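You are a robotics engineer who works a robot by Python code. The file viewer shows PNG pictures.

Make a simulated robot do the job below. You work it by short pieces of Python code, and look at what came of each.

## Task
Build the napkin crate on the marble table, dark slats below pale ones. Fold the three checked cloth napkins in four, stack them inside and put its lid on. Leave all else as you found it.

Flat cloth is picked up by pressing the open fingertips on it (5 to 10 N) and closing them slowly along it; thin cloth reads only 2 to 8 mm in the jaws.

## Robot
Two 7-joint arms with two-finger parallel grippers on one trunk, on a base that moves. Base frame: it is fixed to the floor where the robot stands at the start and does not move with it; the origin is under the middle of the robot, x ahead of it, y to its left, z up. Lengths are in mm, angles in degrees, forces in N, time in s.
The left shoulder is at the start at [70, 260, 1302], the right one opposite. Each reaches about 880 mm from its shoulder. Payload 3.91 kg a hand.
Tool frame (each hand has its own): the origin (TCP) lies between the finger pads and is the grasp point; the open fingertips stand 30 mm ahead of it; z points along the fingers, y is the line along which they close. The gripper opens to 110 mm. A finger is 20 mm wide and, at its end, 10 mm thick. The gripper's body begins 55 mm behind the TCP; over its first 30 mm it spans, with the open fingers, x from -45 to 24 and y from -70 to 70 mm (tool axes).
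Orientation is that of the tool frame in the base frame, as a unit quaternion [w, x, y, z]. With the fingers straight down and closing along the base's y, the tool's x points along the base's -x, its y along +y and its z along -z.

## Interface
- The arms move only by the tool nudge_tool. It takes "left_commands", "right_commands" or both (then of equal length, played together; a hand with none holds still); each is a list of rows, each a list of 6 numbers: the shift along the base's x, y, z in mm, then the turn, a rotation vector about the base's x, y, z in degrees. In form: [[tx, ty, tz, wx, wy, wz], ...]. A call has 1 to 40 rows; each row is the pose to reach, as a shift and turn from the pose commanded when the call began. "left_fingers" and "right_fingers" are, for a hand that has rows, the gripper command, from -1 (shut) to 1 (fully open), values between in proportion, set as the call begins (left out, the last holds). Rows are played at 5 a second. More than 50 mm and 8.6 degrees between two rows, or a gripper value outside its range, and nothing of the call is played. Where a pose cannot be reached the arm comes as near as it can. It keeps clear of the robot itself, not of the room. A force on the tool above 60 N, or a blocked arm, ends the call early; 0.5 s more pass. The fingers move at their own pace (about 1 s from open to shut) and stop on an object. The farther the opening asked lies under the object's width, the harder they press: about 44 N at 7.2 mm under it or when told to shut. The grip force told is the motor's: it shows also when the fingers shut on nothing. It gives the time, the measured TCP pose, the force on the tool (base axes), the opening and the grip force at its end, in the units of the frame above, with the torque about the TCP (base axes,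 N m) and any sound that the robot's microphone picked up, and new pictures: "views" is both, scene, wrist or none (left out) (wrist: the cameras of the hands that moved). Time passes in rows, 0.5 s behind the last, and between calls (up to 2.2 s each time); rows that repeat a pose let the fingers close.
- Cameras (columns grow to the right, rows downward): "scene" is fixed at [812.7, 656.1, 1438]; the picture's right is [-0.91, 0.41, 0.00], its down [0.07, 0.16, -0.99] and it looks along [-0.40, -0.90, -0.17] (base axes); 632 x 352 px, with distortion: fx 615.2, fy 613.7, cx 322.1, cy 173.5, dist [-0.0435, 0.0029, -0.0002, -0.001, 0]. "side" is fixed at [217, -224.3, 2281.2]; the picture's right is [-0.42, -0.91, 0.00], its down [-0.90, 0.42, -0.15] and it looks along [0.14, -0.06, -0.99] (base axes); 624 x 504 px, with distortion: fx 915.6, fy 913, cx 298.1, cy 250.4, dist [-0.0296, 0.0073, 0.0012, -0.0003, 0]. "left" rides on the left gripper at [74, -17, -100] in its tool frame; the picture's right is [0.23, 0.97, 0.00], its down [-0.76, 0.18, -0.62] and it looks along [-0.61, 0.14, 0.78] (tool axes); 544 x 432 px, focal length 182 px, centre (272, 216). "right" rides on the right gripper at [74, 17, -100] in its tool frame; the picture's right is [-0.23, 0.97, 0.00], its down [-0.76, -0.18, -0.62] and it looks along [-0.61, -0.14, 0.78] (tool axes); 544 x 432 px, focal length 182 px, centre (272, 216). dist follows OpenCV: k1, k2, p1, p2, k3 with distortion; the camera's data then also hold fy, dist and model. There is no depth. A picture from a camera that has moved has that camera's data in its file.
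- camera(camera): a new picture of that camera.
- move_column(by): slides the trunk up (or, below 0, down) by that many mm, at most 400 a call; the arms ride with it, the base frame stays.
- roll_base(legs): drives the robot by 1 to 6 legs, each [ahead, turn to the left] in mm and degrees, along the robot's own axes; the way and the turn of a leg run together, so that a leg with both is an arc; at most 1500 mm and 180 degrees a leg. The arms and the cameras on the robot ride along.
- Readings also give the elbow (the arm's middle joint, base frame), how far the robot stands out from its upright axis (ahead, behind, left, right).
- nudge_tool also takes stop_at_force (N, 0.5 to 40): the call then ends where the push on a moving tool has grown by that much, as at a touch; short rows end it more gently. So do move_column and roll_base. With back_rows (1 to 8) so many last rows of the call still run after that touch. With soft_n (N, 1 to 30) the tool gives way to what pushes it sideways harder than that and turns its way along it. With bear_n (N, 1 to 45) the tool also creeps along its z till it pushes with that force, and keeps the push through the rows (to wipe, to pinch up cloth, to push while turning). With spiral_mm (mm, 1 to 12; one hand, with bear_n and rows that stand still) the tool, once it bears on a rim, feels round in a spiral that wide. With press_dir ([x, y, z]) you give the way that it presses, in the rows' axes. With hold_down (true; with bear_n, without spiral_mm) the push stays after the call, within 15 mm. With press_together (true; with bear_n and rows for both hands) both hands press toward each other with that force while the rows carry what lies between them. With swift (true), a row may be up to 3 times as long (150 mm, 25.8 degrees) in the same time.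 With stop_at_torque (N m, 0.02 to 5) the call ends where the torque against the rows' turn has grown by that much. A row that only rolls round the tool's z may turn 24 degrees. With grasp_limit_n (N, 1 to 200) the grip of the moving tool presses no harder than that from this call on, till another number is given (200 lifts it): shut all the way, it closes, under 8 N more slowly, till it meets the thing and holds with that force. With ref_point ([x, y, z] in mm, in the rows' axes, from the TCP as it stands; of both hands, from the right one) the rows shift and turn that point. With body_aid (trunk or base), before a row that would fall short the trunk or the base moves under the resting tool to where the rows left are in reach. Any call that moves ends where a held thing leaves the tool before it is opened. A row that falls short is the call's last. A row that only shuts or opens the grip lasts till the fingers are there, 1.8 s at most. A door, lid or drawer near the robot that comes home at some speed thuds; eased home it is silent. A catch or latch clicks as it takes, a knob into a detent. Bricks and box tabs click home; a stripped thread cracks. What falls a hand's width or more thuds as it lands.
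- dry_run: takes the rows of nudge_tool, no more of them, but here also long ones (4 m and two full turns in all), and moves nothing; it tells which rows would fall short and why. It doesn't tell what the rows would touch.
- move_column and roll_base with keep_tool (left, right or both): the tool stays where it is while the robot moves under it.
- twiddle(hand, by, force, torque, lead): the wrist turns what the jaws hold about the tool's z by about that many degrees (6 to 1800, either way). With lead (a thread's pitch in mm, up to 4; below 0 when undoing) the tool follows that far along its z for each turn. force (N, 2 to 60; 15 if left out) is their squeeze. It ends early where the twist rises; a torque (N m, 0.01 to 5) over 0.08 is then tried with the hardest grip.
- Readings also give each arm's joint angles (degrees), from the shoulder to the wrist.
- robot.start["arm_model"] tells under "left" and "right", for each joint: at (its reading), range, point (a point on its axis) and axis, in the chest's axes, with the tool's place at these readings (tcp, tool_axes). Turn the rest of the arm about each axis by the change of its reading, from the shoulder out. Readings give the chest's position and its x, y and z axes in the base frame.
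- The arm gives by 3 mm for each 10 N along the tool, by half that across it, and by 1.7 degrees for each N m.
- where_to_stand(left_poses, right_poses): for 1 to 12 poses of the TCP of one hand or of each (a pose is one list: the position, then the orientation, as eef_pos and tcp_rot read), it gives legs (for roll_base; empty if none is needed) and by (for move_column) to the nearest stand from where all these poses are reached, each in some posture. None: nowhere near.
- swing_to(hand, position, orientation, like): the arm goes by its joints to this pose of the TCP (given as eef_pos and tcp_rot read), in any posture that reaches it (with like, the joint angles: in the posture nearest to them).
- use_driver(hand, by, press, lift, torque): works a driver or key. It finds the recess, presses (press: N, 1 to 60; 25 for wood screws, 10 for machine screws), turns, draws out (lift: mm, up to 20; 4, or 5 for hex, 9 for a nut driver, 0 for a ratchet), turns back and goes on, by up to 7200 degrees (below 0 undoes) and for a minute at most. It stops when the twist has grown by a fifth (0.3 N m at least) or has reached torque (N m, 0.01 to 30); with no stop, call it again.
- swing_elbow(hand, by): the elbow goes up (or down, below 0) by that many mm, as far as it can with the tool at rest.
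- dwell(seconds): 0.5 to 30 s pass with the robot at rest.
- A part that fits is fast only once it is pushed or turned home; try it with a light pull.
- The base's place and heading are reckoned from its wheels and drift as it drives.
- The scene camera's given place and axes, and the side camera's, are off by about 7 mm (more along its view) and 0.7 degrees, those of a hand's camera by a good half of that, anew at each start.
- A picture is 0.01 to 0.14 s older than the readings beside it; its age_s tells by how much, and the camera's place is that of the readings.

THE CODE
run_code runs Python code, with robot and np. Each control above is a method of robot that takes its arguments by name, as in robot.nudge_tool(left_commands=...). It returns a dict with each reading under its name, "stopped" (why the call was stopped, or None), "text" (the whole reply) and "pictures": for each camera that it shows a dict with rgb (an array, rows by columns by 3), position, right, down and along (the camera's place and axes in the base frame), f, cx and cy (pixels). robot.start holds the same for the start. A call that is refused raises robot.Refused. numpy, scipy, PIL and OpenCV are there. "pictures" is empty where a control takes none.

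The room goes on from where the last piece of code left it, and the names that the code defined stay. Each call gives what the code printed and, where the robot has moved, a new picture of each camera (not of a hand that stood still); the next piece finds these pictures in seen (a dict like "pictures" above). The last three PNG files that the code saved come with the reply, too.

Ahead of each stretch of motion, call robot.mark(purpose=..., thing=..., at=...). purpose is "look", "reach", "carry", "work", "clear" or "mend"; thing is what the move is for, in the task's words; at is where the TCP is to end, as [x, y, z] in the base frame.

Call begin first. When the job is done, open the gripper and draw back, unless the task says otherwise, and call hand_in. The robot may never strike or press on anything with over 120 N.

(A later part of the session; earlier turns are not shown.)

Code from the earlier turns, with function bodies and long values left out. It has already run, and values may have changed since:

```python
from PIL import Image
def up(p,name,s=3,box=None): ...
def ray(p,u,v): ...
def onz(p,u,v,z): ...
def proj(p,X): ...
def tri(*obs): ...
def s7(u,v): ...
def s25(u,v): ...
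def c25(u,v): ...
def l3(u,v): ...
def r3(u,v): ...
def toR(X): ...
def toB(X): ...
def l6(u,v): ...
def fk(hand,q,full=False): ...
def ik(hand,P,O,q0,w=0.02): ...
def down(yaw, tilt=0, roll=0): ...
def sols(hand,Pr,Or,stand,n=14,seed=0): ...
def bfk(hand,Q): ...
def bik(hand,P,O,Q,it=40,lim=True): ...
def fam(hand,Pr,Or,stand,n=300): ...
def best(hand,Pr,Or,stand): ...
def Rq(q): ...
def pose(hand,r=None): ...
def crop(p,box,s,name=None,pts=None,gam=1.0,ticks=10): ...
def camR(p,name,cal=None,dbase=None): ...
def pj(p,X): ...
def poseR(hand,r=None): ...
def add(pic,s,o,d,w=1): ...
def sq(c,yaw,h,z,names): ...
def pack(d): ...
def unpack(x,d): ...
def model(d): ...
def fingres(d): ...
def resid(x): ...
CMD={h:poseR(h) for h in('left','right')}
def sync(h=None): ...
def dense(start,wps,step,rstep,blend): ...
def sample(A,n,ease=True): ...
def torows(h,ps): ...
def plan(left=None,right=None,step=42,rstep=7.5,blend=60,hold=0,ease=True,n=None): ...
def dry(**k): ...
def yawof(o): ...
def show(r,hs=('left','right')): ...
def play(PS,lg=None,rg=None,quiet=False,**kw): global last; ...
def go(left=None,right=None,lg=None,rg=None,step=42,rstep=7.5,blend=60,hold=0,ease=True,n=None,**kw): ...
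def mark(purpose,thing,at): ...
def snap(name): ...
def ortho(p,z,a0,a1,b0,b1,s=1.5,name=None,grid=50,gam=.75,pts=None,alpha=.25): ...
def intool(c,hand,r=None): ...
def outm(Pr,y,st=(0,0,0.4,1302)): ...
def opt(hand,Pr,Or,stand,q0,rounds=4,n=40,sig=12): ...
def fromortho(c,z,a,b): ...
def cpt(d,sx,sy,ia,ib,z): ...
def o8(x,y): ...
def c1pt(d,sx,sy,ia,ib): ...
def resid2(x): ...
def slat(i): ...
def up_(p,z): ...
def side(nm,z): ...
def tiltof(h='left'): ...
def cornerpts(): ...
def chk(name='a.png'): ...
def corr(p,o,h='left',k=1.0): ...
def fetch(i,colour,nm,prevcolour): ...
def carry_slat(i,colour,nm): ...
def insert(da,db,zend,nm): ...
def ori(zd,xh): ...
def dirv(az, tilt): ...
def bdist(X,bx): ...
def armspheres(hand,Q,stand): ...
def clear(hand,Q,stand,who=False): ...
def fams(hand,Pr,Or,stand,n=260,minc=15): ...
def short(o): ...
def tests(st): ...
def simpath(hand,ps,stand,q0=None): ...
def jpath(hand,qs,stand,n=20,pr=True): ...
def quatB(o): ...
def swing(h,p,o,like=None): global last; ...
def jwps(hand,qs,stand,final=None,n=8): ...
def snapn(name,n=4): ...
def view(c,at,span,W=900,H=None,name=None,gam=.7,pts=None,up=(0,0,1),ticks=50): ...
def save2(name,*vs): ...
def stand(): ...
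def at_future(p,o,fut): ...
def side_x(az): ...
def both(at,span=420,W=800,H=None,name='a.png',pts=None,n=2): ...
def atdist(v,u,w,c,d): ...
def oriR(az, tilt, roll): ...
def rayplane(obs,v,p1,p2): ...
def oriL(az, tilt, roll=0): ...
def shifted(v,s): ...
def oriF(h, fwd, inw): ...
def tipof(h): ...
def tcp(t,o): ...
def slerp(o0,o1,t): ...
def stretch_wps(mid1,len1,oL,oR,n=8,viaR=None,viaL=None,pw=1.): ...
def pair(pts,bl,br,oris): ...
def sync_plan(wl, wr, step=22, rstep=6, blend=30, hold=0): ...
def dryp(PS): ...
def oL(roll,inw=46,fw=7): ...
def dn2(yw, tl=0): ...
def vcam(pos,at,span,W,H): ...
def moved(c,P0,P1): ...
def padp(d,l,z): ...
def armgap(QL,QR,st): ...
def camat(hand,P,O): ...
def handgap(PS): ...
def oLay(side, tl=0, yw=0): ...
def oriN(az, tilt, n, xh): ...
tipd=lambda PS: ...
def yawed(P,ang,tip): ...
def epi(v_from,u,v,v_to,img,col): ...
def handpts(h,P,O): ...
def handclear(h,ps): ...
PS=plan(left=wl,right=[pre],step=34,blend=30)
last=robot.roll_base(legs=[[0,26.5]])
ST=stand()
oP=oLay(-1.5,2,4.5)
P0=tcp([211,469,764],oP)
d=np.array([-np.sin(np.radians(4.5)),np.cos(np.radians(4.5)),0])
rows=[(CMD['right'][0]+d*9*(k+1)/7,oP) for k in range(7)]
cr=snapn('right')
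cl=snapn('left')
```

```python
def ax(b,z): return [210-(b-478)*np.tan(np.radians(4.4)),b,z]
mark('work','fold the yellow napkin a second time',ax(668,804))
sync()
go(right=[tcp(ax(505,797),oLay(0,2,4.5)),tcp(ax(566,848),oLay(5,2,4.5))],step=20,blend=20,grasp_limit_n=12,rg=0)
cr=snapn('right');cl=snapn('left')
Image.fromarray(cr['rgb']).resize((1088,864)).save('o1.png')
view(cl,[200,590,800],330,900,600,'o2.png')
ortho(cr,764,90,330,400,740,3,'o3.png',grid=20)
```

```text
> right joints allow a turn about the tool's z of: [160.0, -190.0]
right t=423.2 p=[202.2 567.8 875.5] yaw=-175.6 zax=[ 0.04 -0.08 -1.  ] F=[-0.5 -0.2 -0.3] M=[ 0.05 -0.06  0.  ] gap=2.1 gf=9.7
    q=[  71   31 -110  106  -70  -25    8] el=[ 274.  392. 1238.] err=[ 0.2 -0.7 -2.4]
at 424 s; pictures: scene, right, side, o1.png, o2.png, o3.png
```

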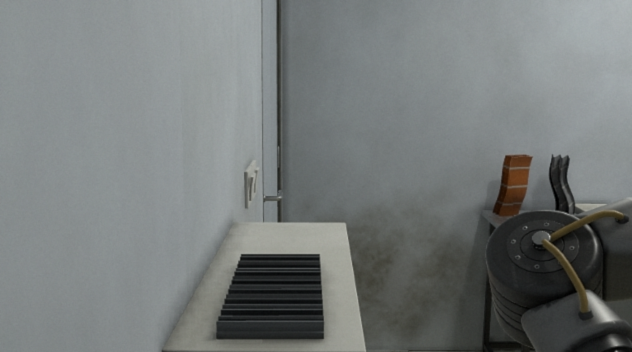

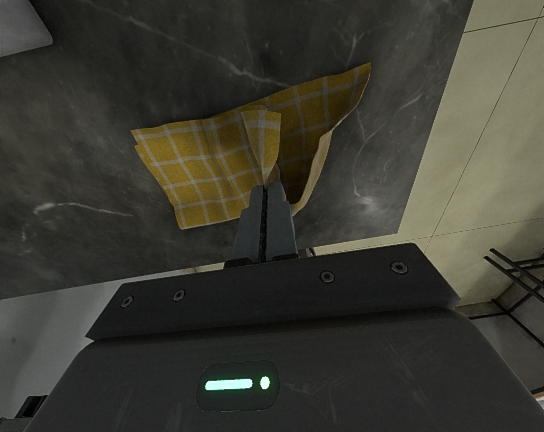

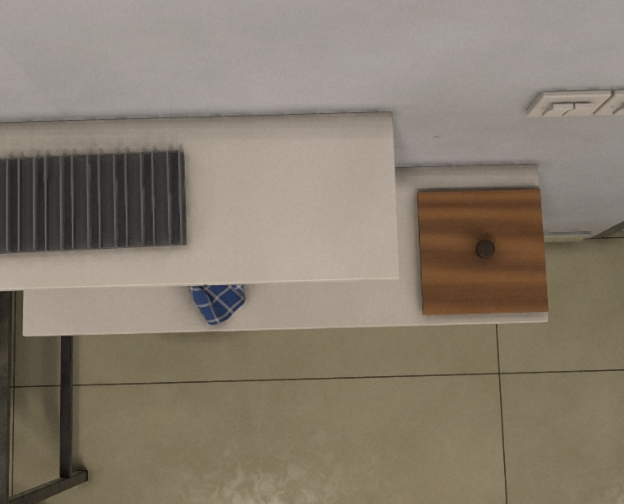

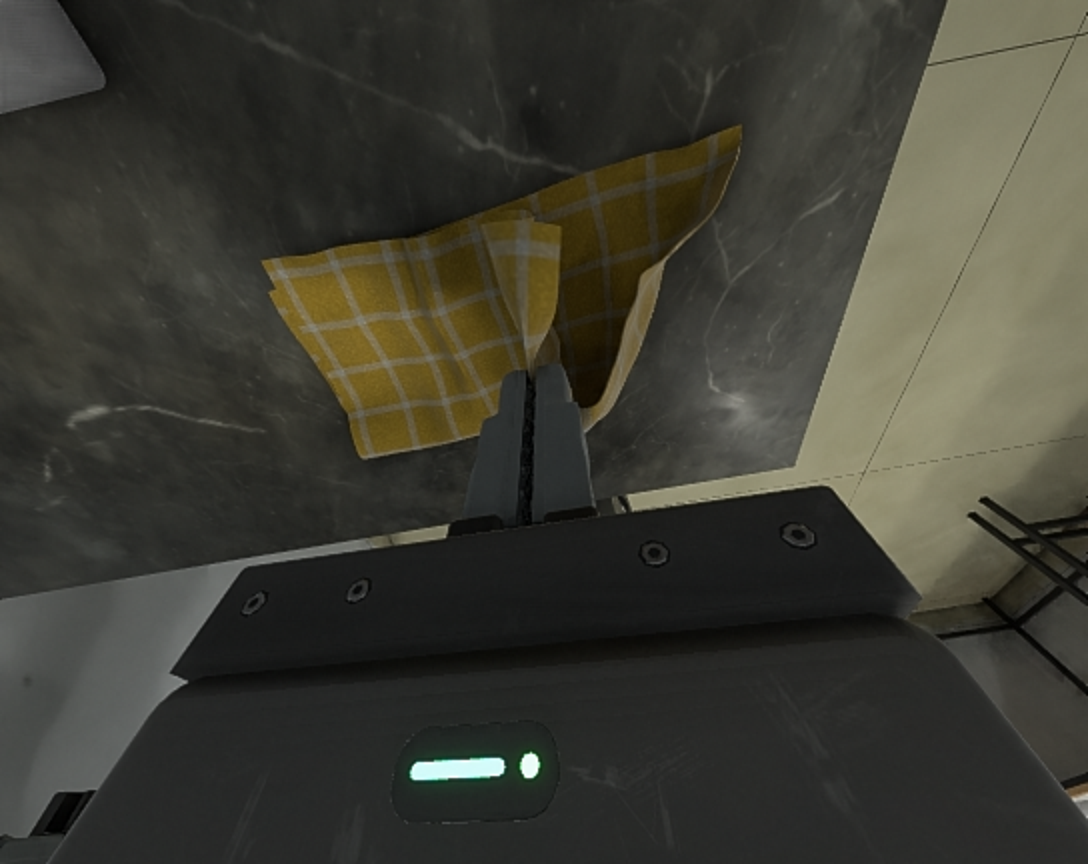

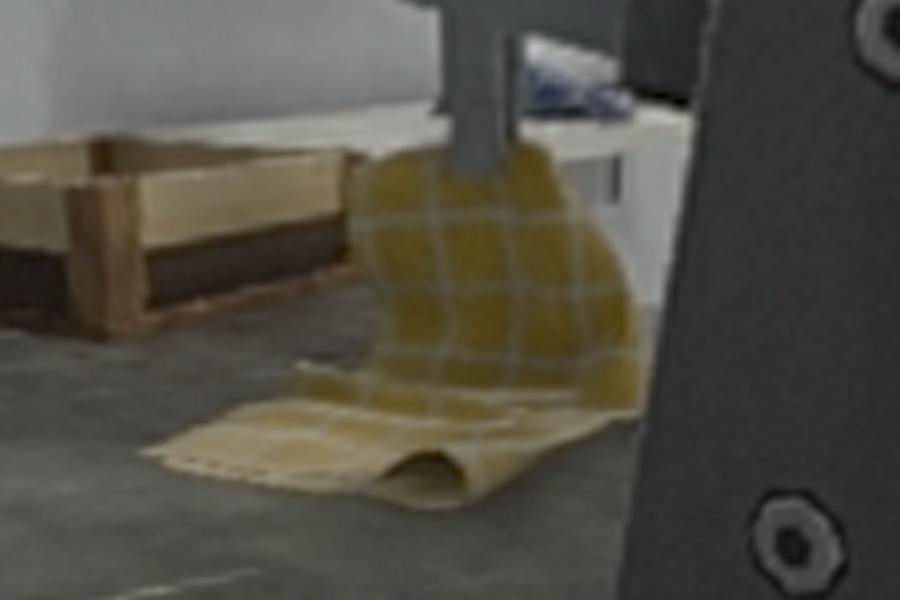

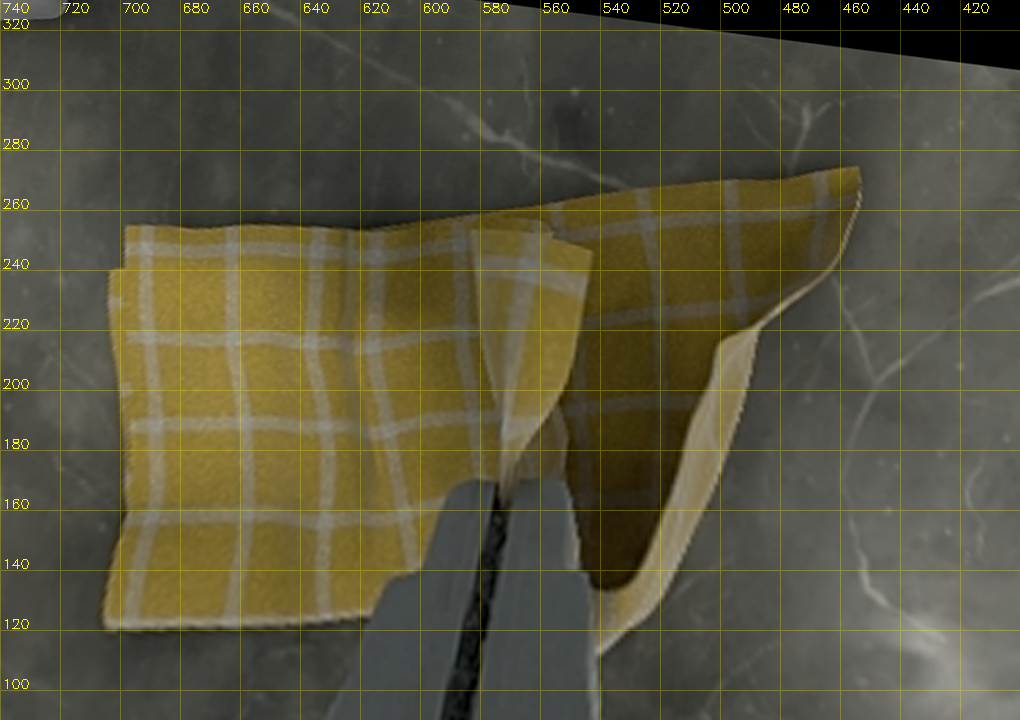

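```python
W=[tcp(ax(505,800),oLay(0,2,4.5)),tcp([210,470,776],oLay(-6,2,3)),tcp([211,372,774],oLay(-14,2,1))]
P1=plan(right=W,step=22,blend=25)
print(dryp(P1))
mark('mend','yellow napkin: lay the top layer back and draw the end over the table edge',W[-1][0])
play(P1)
cr=snapn('right');cl=snapn('left')
Image.fromarray(cr['rgb']).resize((1088,864)).save('o1.png')
view(cl,[200,470,780],330,900,600,'o2.png')
ortho(cr,764,90,330,300,640,3,'o3.png',grid=20)
```

```text
12 rows: every row is in reach
True
  > right joints allow a turn about the tool's z of: [220.0, -130.0]
right t=426.4 p=[210.3 364.3 800.9] yaw=-178.8 zax=[ 0.03  0.24 -0.97] F=[-0.5  0.2  0.1] M=[-0.01 -0.06 -0.02] gap=2.1 gf=9.4
    q=[  53   68 -115  103  -19  -17  -42] el=[ 188.  155. 1246.] err=[ 0.2 -0.4 -2.2]
at 426 s; pictures: scene, right, side, o1.png, o2.png, o3.png
```

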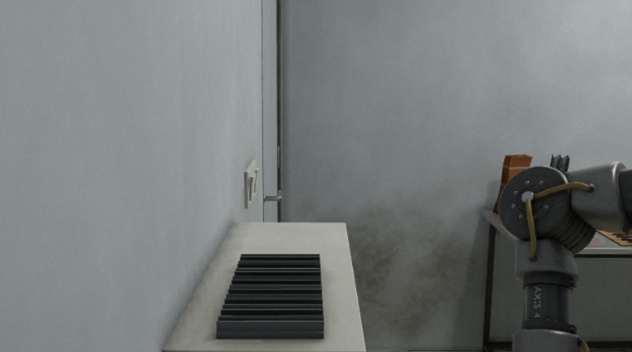

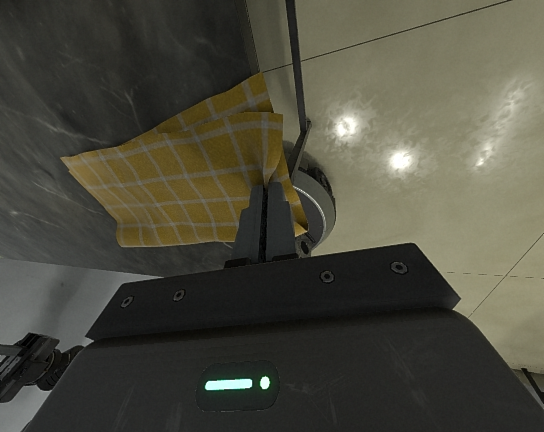

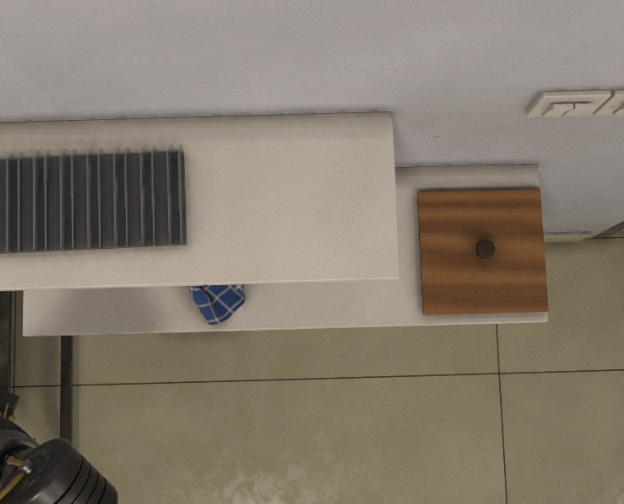

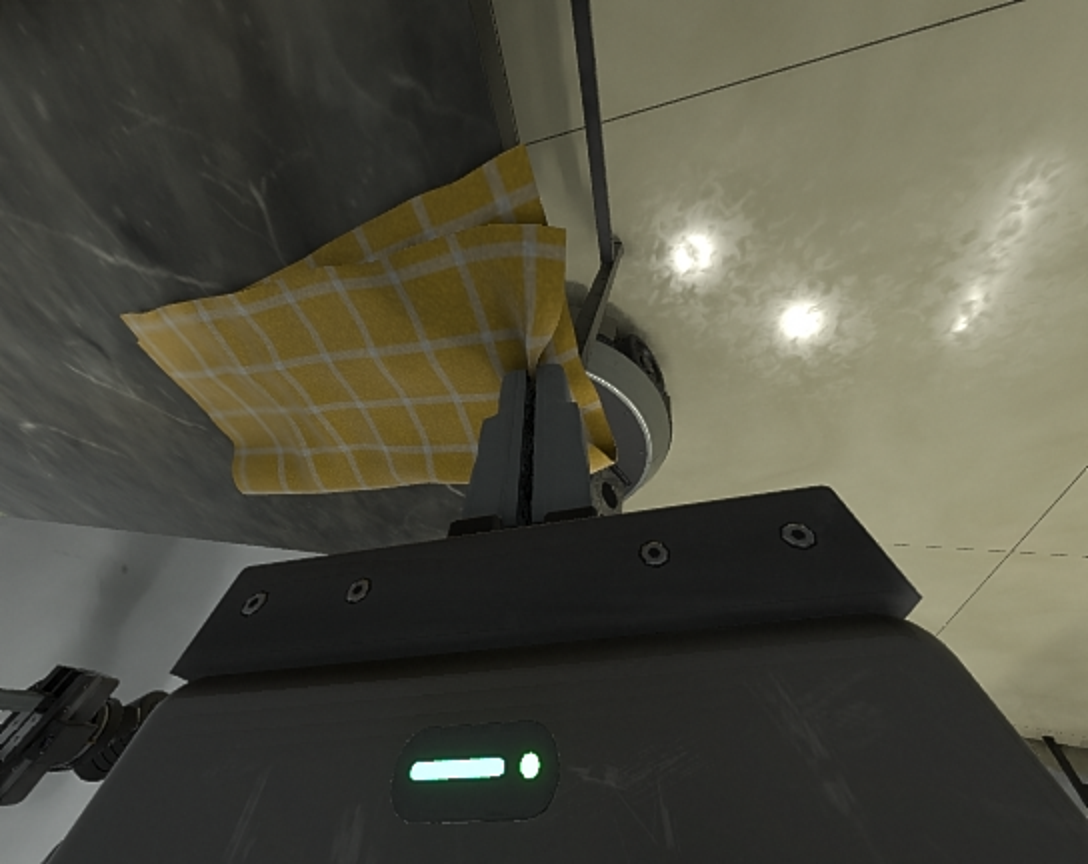

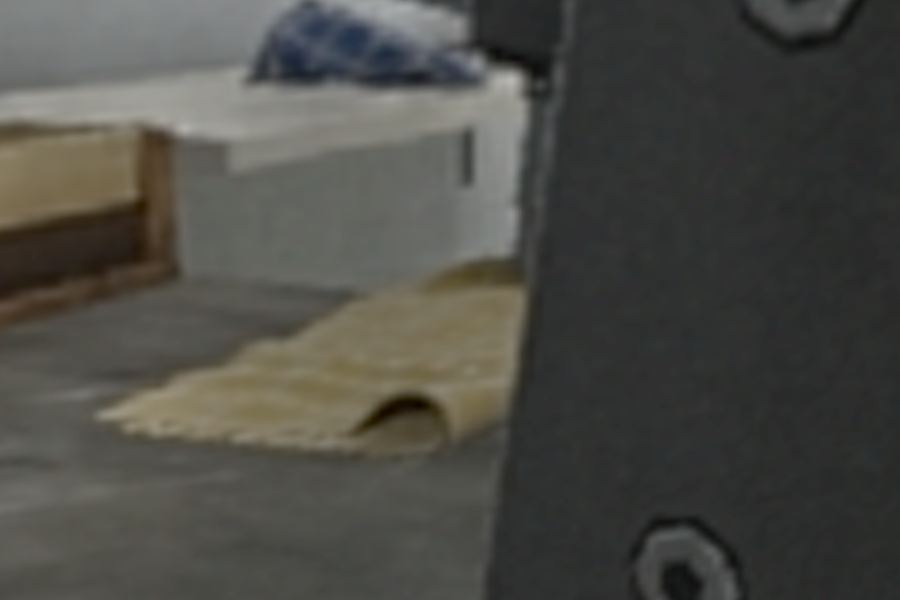

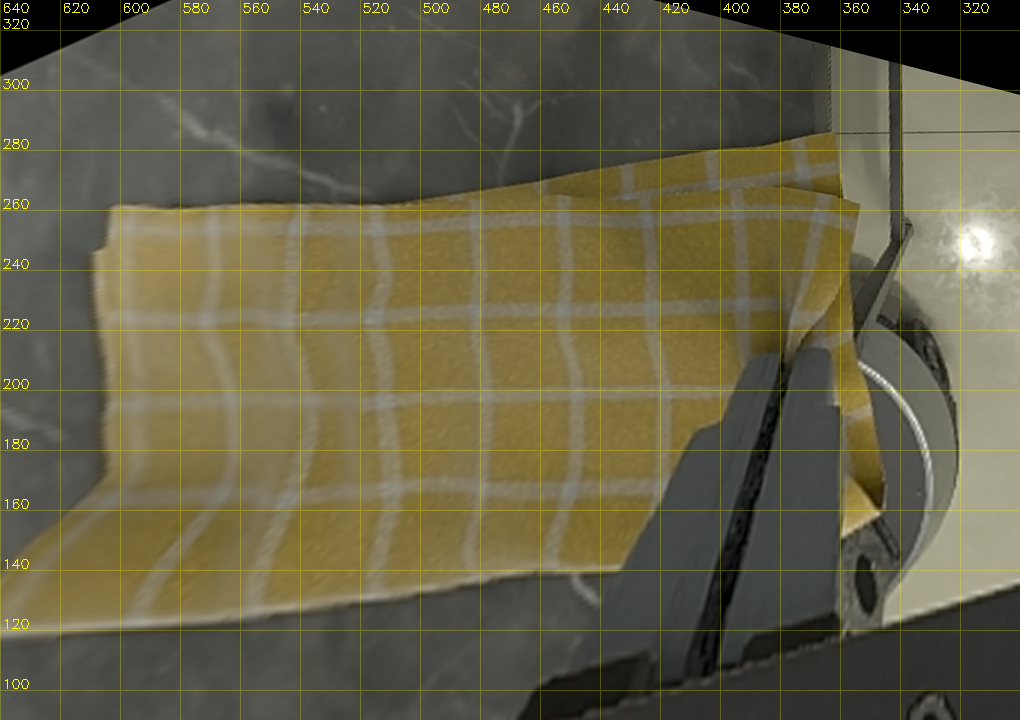

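```python
W=[tcp([225,371,774],oLay(-16,2,1)),tcp([226,354,774],oLay(-20,2,1))]
mark('mend','yellow napkin: square the end over the table edge',W[-1][0])
go(right=W,step=10,blend=8)
cr=snapn('right');cl=snapn('left')
Image.fromarray(cr['rgb']).resize((1088,864)).save('o1.png')
ortho(cr,764,90,330,300,640,3,'o3.png',grid=20)
```

```text
> right joints allow a turn about the tool's z of: [220.0, -130.0]
right t=427.8 p=[225.3 343.1 799.8] yaw=-178.9 zax=[ 0.03  0.34 -0.94] F=[-0.7 -0.3  0. ] M=[ 0.05 -0.09 -0.03] gap=2.1 gf=10.0
    q=[  50   70 -114   98  -13   -6  -47] el=[ 176.  139. 1252.] err=[ 0.2 -0.6 -2.4]
at 428 s; pictures: scene, right, side, o1.png, o3.png
```

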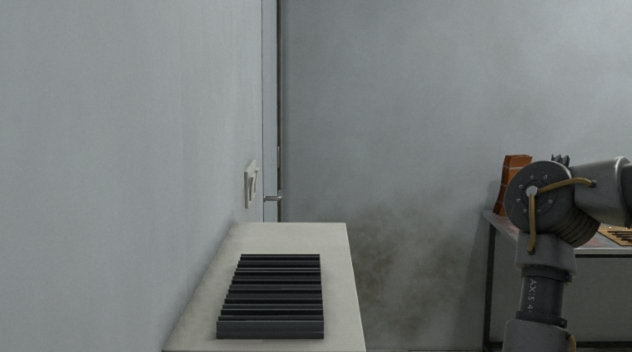

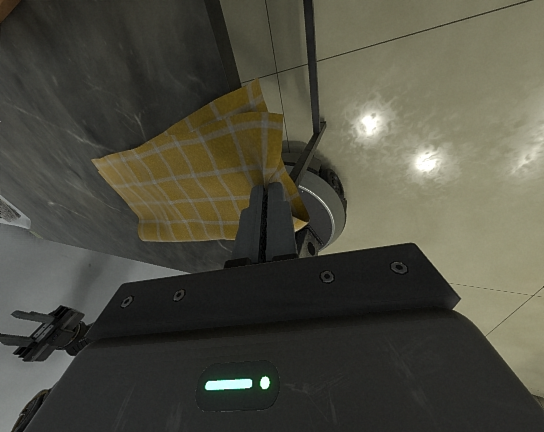

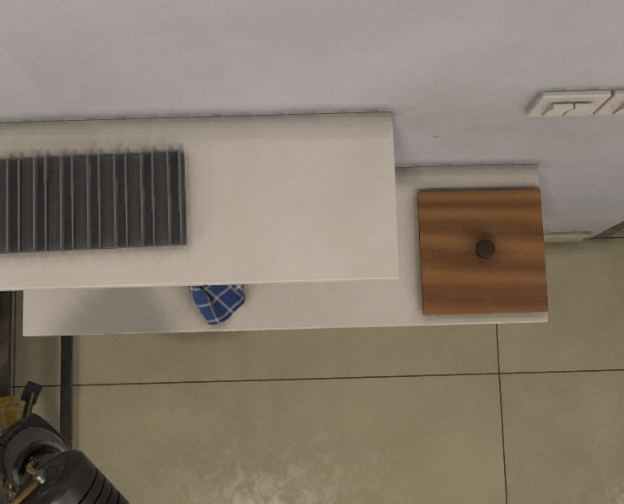

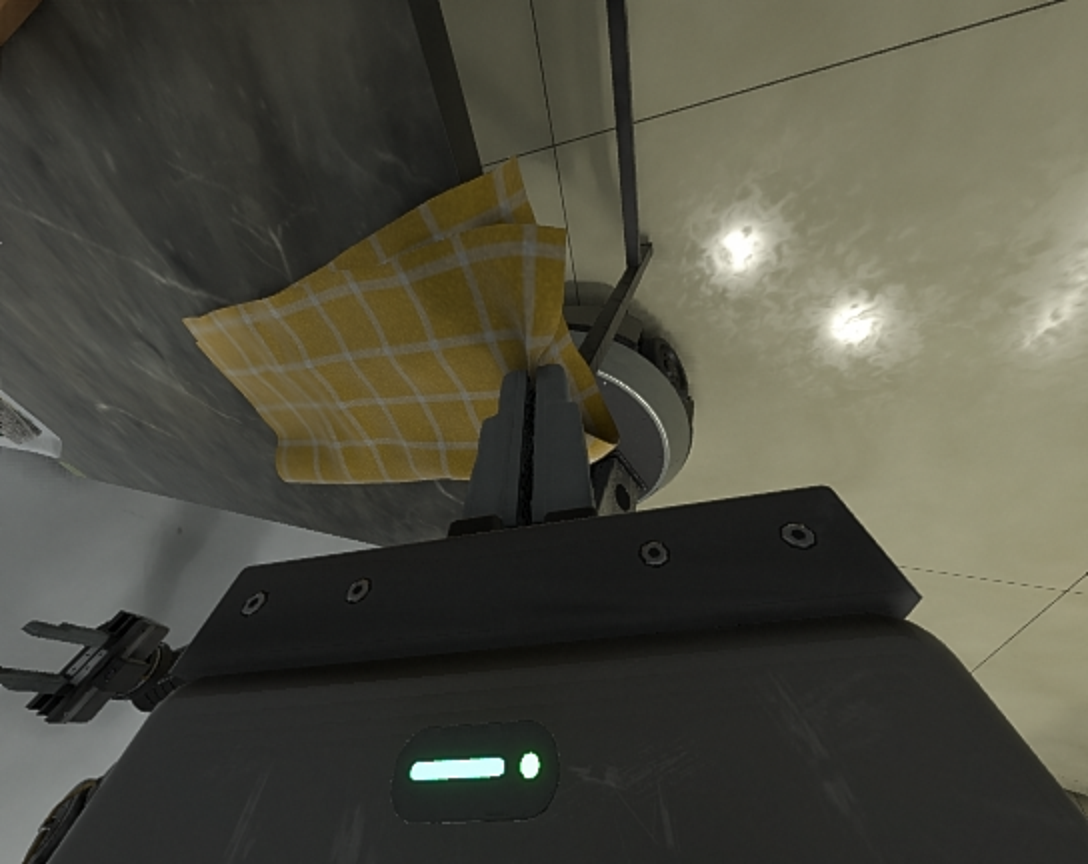

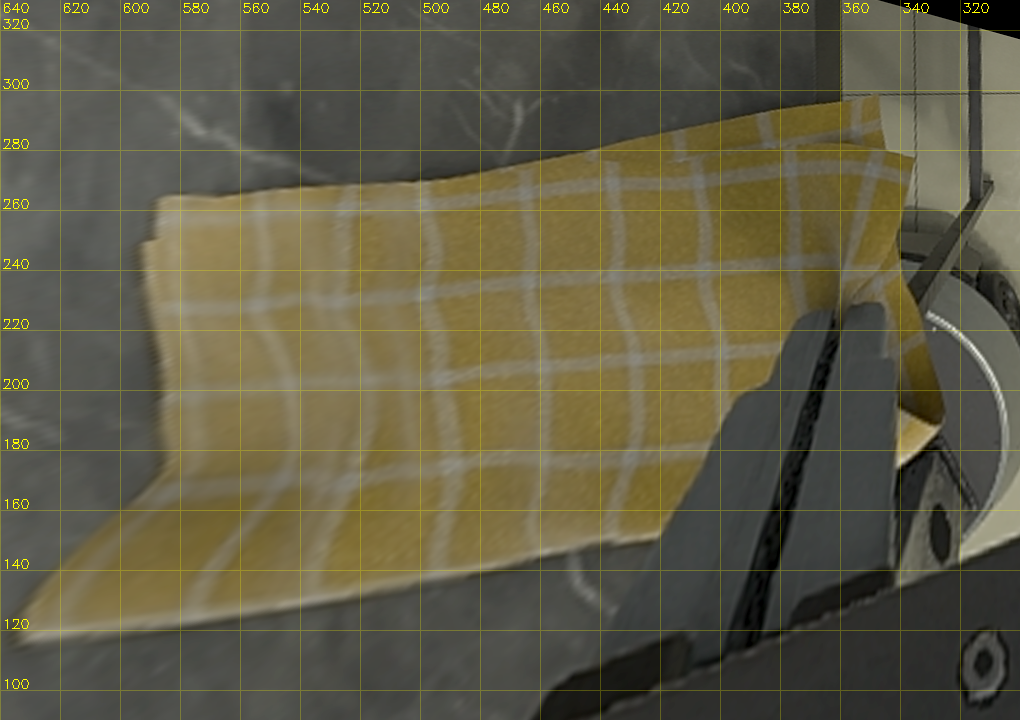

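```python
W=[tcp([226,352,772],oLay(-30,2,3)),tcp([226,354,764],oLay(-50,2,5)),tcp([225,361,761],oLay(-68,2,6))]
P1=plan(right=W,step=14,rstep=7,blend=10)
print(dryp(P1))
```

```text
(o)
9 rows: every row is in reach
True
at 428 s; pictures: scene, side
```

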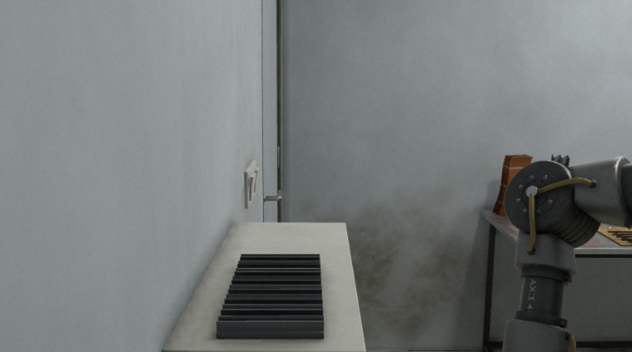

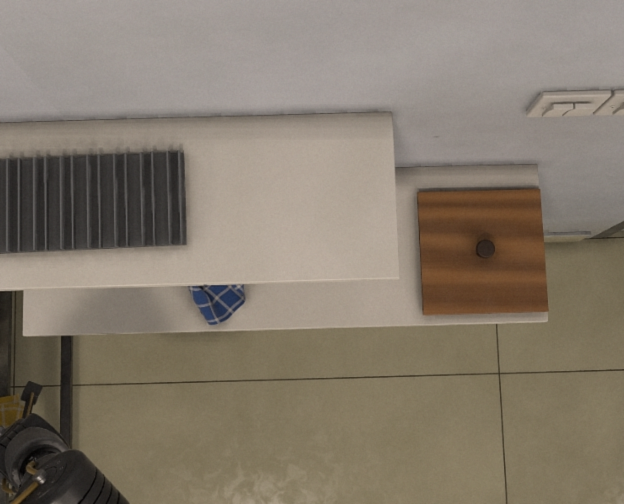

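```python
ST=stand()
W2=[tcp([236,268,850],oLay(-50,2,5)),tcp([228,335,880],oLay(-15,2,5)),tcp([215,430,778],oLay(25,2,5))]
allp=P1['right']+sample(dense(P1['right'][-1],W2,22,7,20)[0],30,True)
S=simpath('right',allp,ST);print(S[::3].round(0).astype(int))
mark('reach','overhanging end of the yellow napkin',W[-1][0])
PSx={'right':[CMD['right']]*2+P1['right']}
play(PSx,rg=80)
cr=snapn('right')
Image.fromarray(cr['rgb']).resize((1088,864)).save('o1.png')
view(cr,[225,355,760],170,900,700,'o2.png')
```

```text
[[  49   71 -114   96   -9   -2  -49    0]
 [  38   69 -113   81   11   25  -50    0]
 [  19   58  -98   55   33   54  -37    0]
 [  13   54  -88   44   37   65  -33    0]
 [  20   64 -100   58   37   55  -35    0]
 [  29   72 -110   69   30   49  -40    0]
 [  41   80 -116   79   17   44  -48    0]
 [  55   86 -117   96   -8   23  -57    0]
 [  62   86 -113  108  -25    1  -52    0]
 [  65   79 -111  115  -39  -16  -41    0]
 [  66   66 -112  113  -50  -27  -27    0]
 [  65   51 -114  108  -63  -31  -11    0]
 [  63   36 -116   97  -73  -30    1    0]]
  > right joints allow a turn about the tool's z of: [290.0, -160.0]
right t=431.4 p=[226.6 332.7 769.9] yaw=-173.8 zax=[-0.07  0.93 -0.37] F=[-0.4  0.6  1.8] M=[-0.24 -0.04 -0.04] gap=79.4 gf=0.1
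    q=[ 12  51 -83  41  33  69 -36] el=[  94.  177. 1104.] err=[-0.3 -0.5 -2.3]
at 431 s; pictures: scene, right, side, o1.png, o2.png
```

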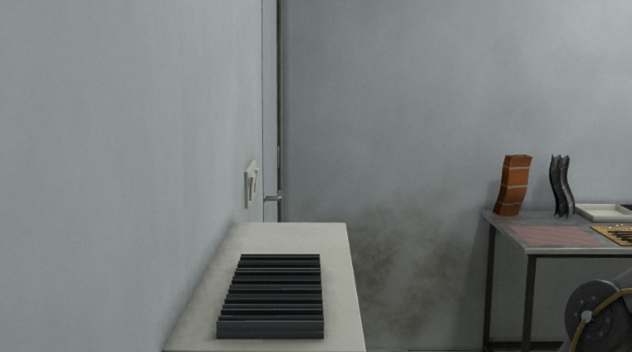

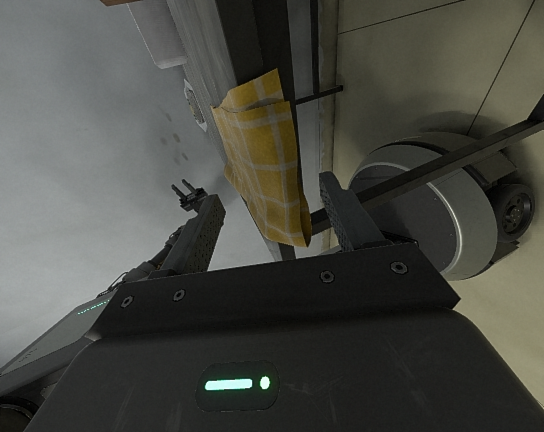

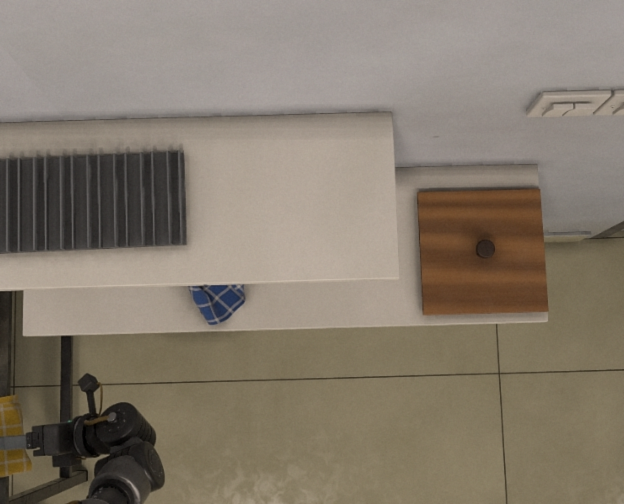

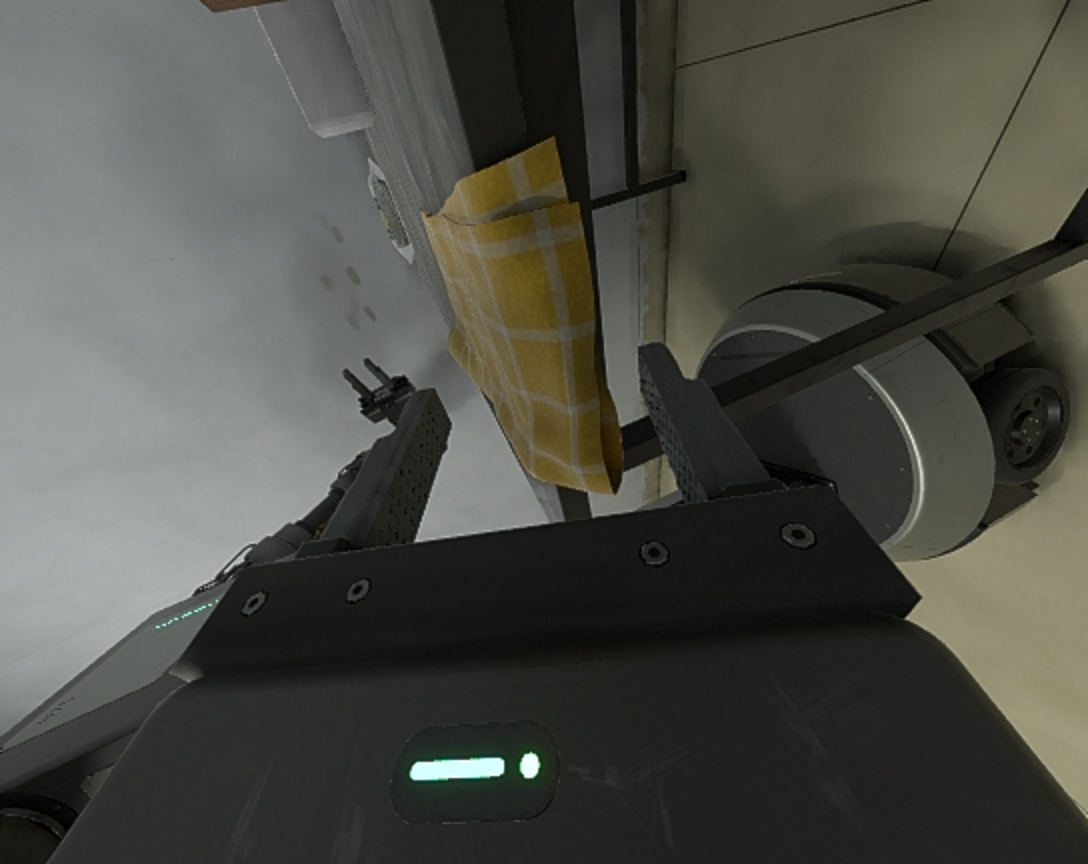

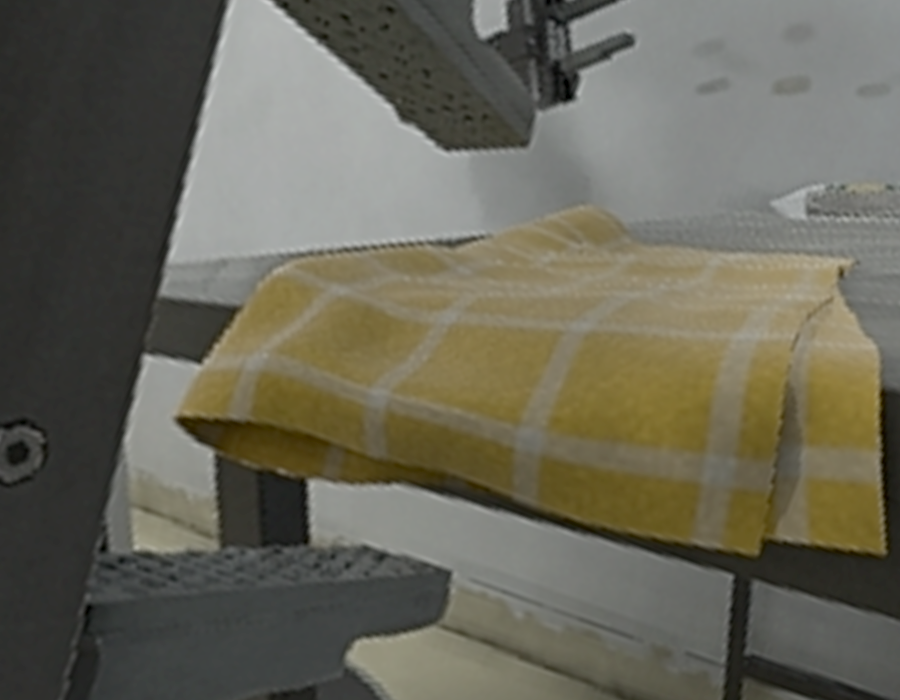

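```python
sd=snapn('side',6)
t=tipof('right');O=poseR('right')[1]
lo=t-40*O[:,1]*np.sign(O[2,1]);up=t+40*O[:,1]*np.sign(O[2,1]);print(t,lo,up,cr['position'])
ortho(sd,748,130,330,260,400,5,'o1.png',grid=20,pts=[lo,up])
v=view(cr,[225,355,760],170,900,700)
for (u,w) in [(470,487),(535,503),(760,553),(885,553),(178,418)]:
    for z in (740,750): 
        d=v['along']+(u-450)/v['f']*v['right']+(w-350)/v['f']*v['down'];X=v['position']+d*(z-v['position'][2])/d[2];print((u,w),X.round(),end=' ')
    print()
```

```text
[225. 361. 761.] [226.6  346.28 723.84] [223.4  375.72 798.16] [307.1  239.59 789.08]
(470, 487) [239. 342. 740.] (470, 487) [253. 321. 750.] 
(535, 503) [251. 342. 740.] (535, 503) [262. 321. 750.] 
(760, 553) [285. 345. 740.] (760, 553) [290. 323. 750.] 
(885, 553) [299. 355. 740.] (885, 553) [301. 332. 750.] 
(178, 418) [163. 338. 740.] (178, 418) [192. 318. 750.]
at 431 s; pictures: o1.png
```

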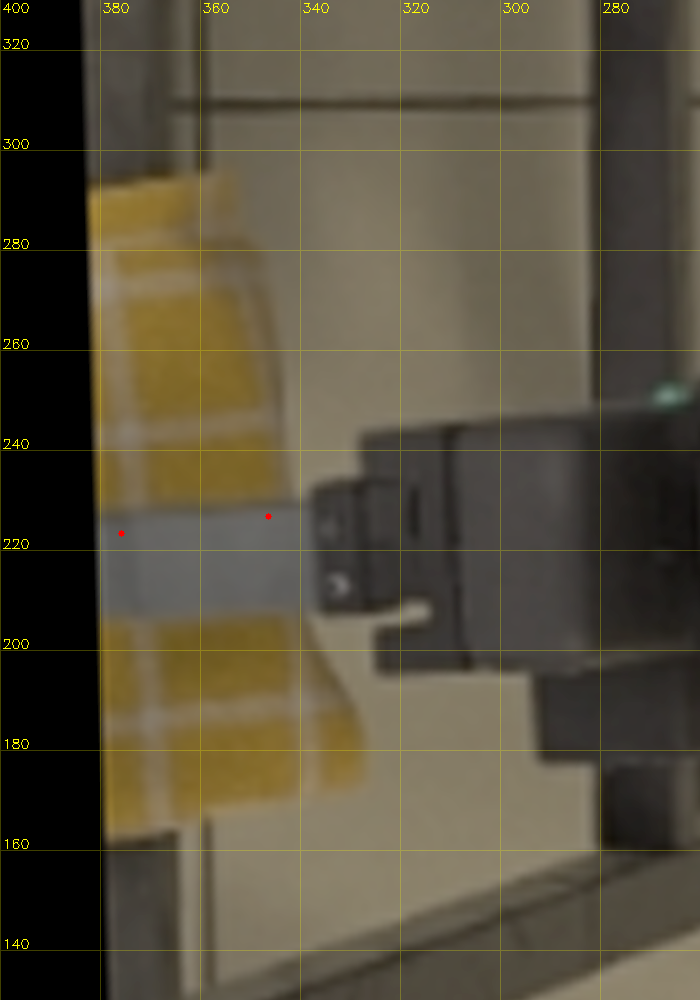

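```python
oC=oLay(-68,2,6)
mark('reach','overhanging end of the yellow napkin',tcp([225,361,762],oC)[0])
go(right=[tcp([225,368,754],oC)],n=2,ease=False,rg=50,grasp_limit_n=15)
go(right=[tcp([225,361,762],oC)],n=2,ease=False,hold=3,rg=0,grasp_limit_n=15)
cr=snapn('right')
view(cr,[225,355,760],170,900,700,'o2.png')
```

```text
> right joints allow a turn about the tool's z of: [280.0, -160.0]
right t=432.5 p=[227.  339.8 763. ] yaw=-173.7 zax=[-0.07  0.93 -0.37] F=[0.1 0.3 1.8] M=[-0.22 -0.01  0.  ] gap=64.8 gf=0.1
    q=[ 12  50 -84  40  32  69 -36] el=[  95.  185. 1099.] err=[ 0.2 -0.4 -2.2]
  > right joints allow a turn about the tool's z of: [290.0, -160.0]
right t=434.1 p=[226.9 332.6 771.1] yaw=-174.1 zax=[-0.07  0.93 -0.38] F=[-0.3  1.   1.7] M=[-0.24 -0.03 -0.03] gap=40.6 gf=0.0
    q=[ 12  52 -84  42  33  68 -36] el=[  96.  174. 1107.] err=[-0.  -0.6 -2.1]
at 434 s; pictures: scene, right, side, o2.png
```

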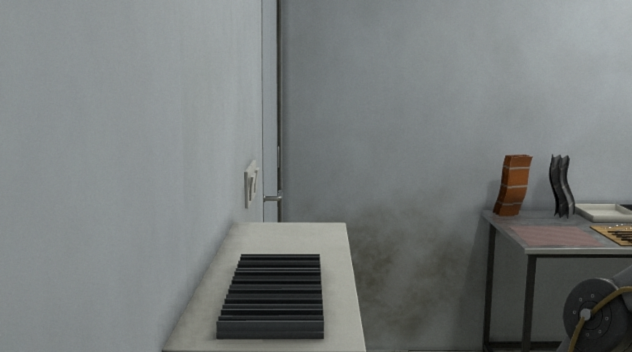

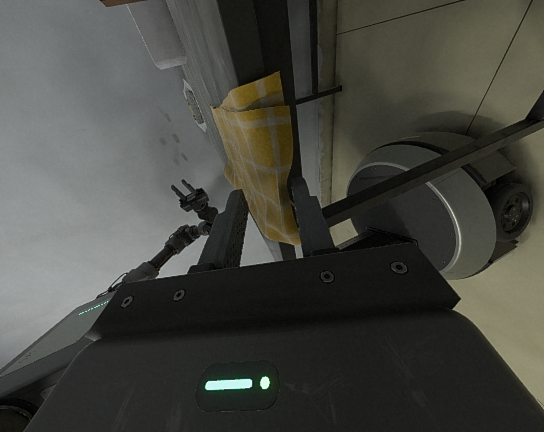

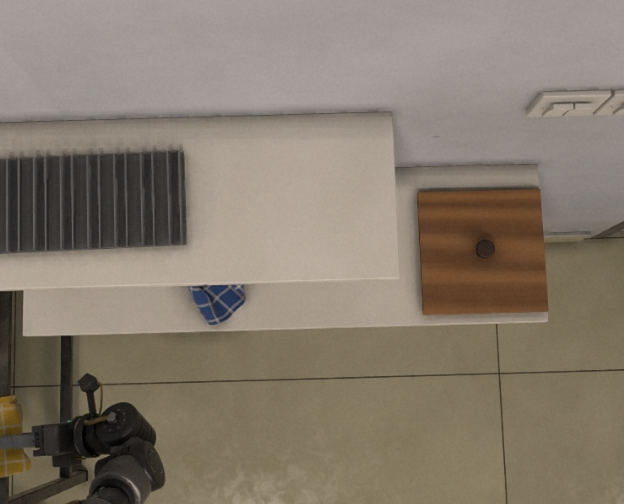

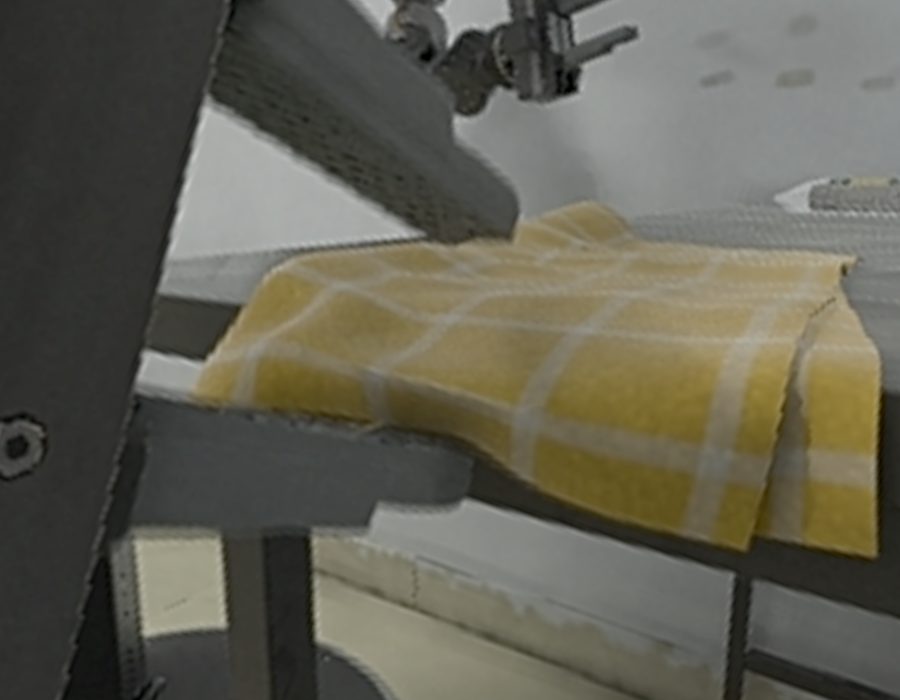

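```python
play({'right':[CMD['right']]*3},rg=0,grasp_limit_n=15)
cr=snapn('right')
view(cr,[225,355,760],170,900,700,'o2.png')
```

```text
> right joints allow a turn about the tool's z of: [290.0, -160.0]
right t=437.4 p=[227.2 332.  773.5] yaw=-172.8 zax=[-0.07  0.93 -0.37] F=[ 0.3 -0.3  7.7] M=[-0.02 -0.04 -0.08] gap=2.8 gf=15.3
    q=[ 12  52 -83  42  34  69 -36] el=[  95.  174. 1107.] err=[ 0.4 -1.2  0.3]
at 437 s; pictures: scene, right, side, o2.png
```

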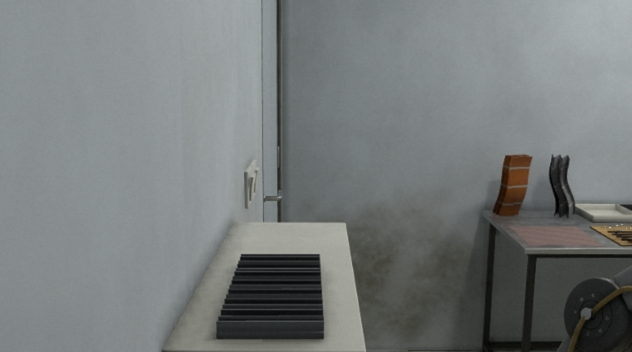

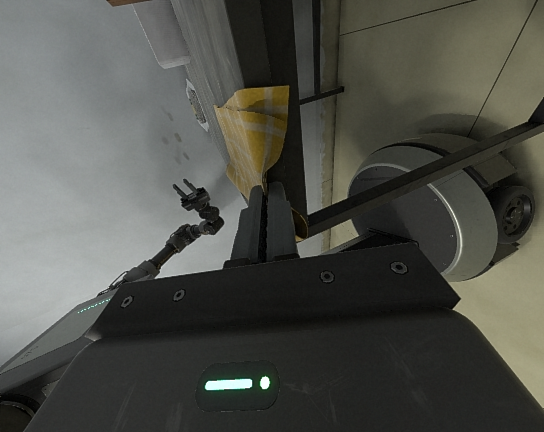

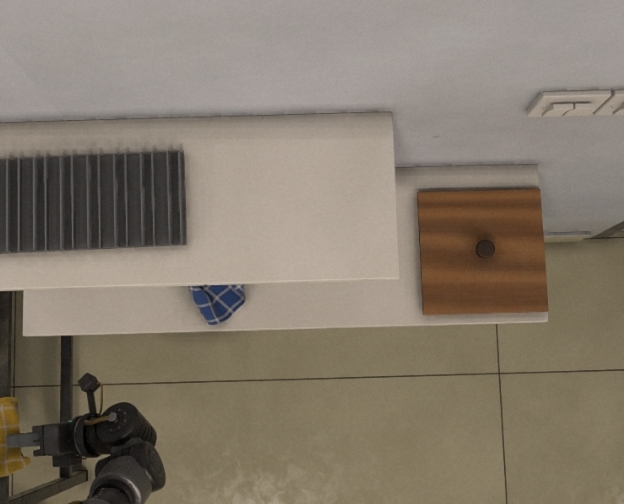

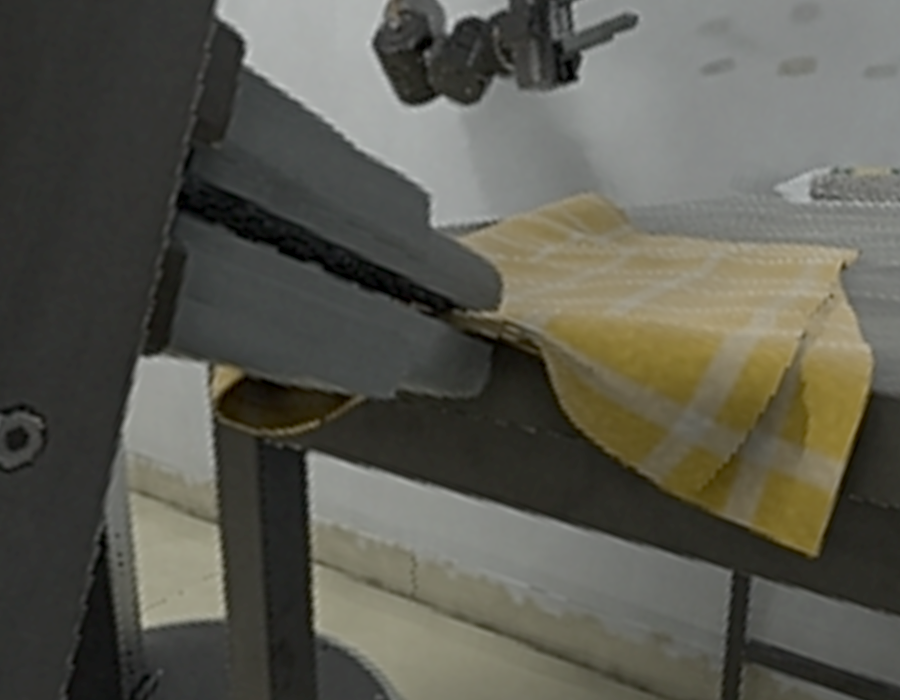

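```python
W=[tcp([225,352,768],oLay(-68,2,6)),tcp([226,274,850],oLay(-50,2,5))]
mark('work','fold the yellow napkin a second time',tcp([215,432,778],oLay(25,2,5))[0])
go(right=W,step=18,blend=12)
cr=snapn('right');cl=snapn('left')
Image.fromarray(cr['rgb']).resize((1088,864)).save('o1.png')
view(cl,[220,380,790],330,900,600,'o2.png')
ortho(cr,764,110,350,260,560,3,'o3.png',grid=20)
```

```text
> right joints allow a turn about the tool's z of: [230.0, -130.0]
right t=440.4 p=[227.3 251.1 866.5] yaw=-174.8 zax=[-0.03  0.77 -0.64] F=[-0.7  0.3  0.7] M=[-0.1  -0.07 -0.08] gap=2.4 gf=14.0
    q=[  34   80 -109   80   16   44  -50] el=[ 127.   89. 1278.] err=[ 0.3  0.1 -2.8]
at 440 s; pictures: scene, right, side, o1.png, o2.png, o3.png
```

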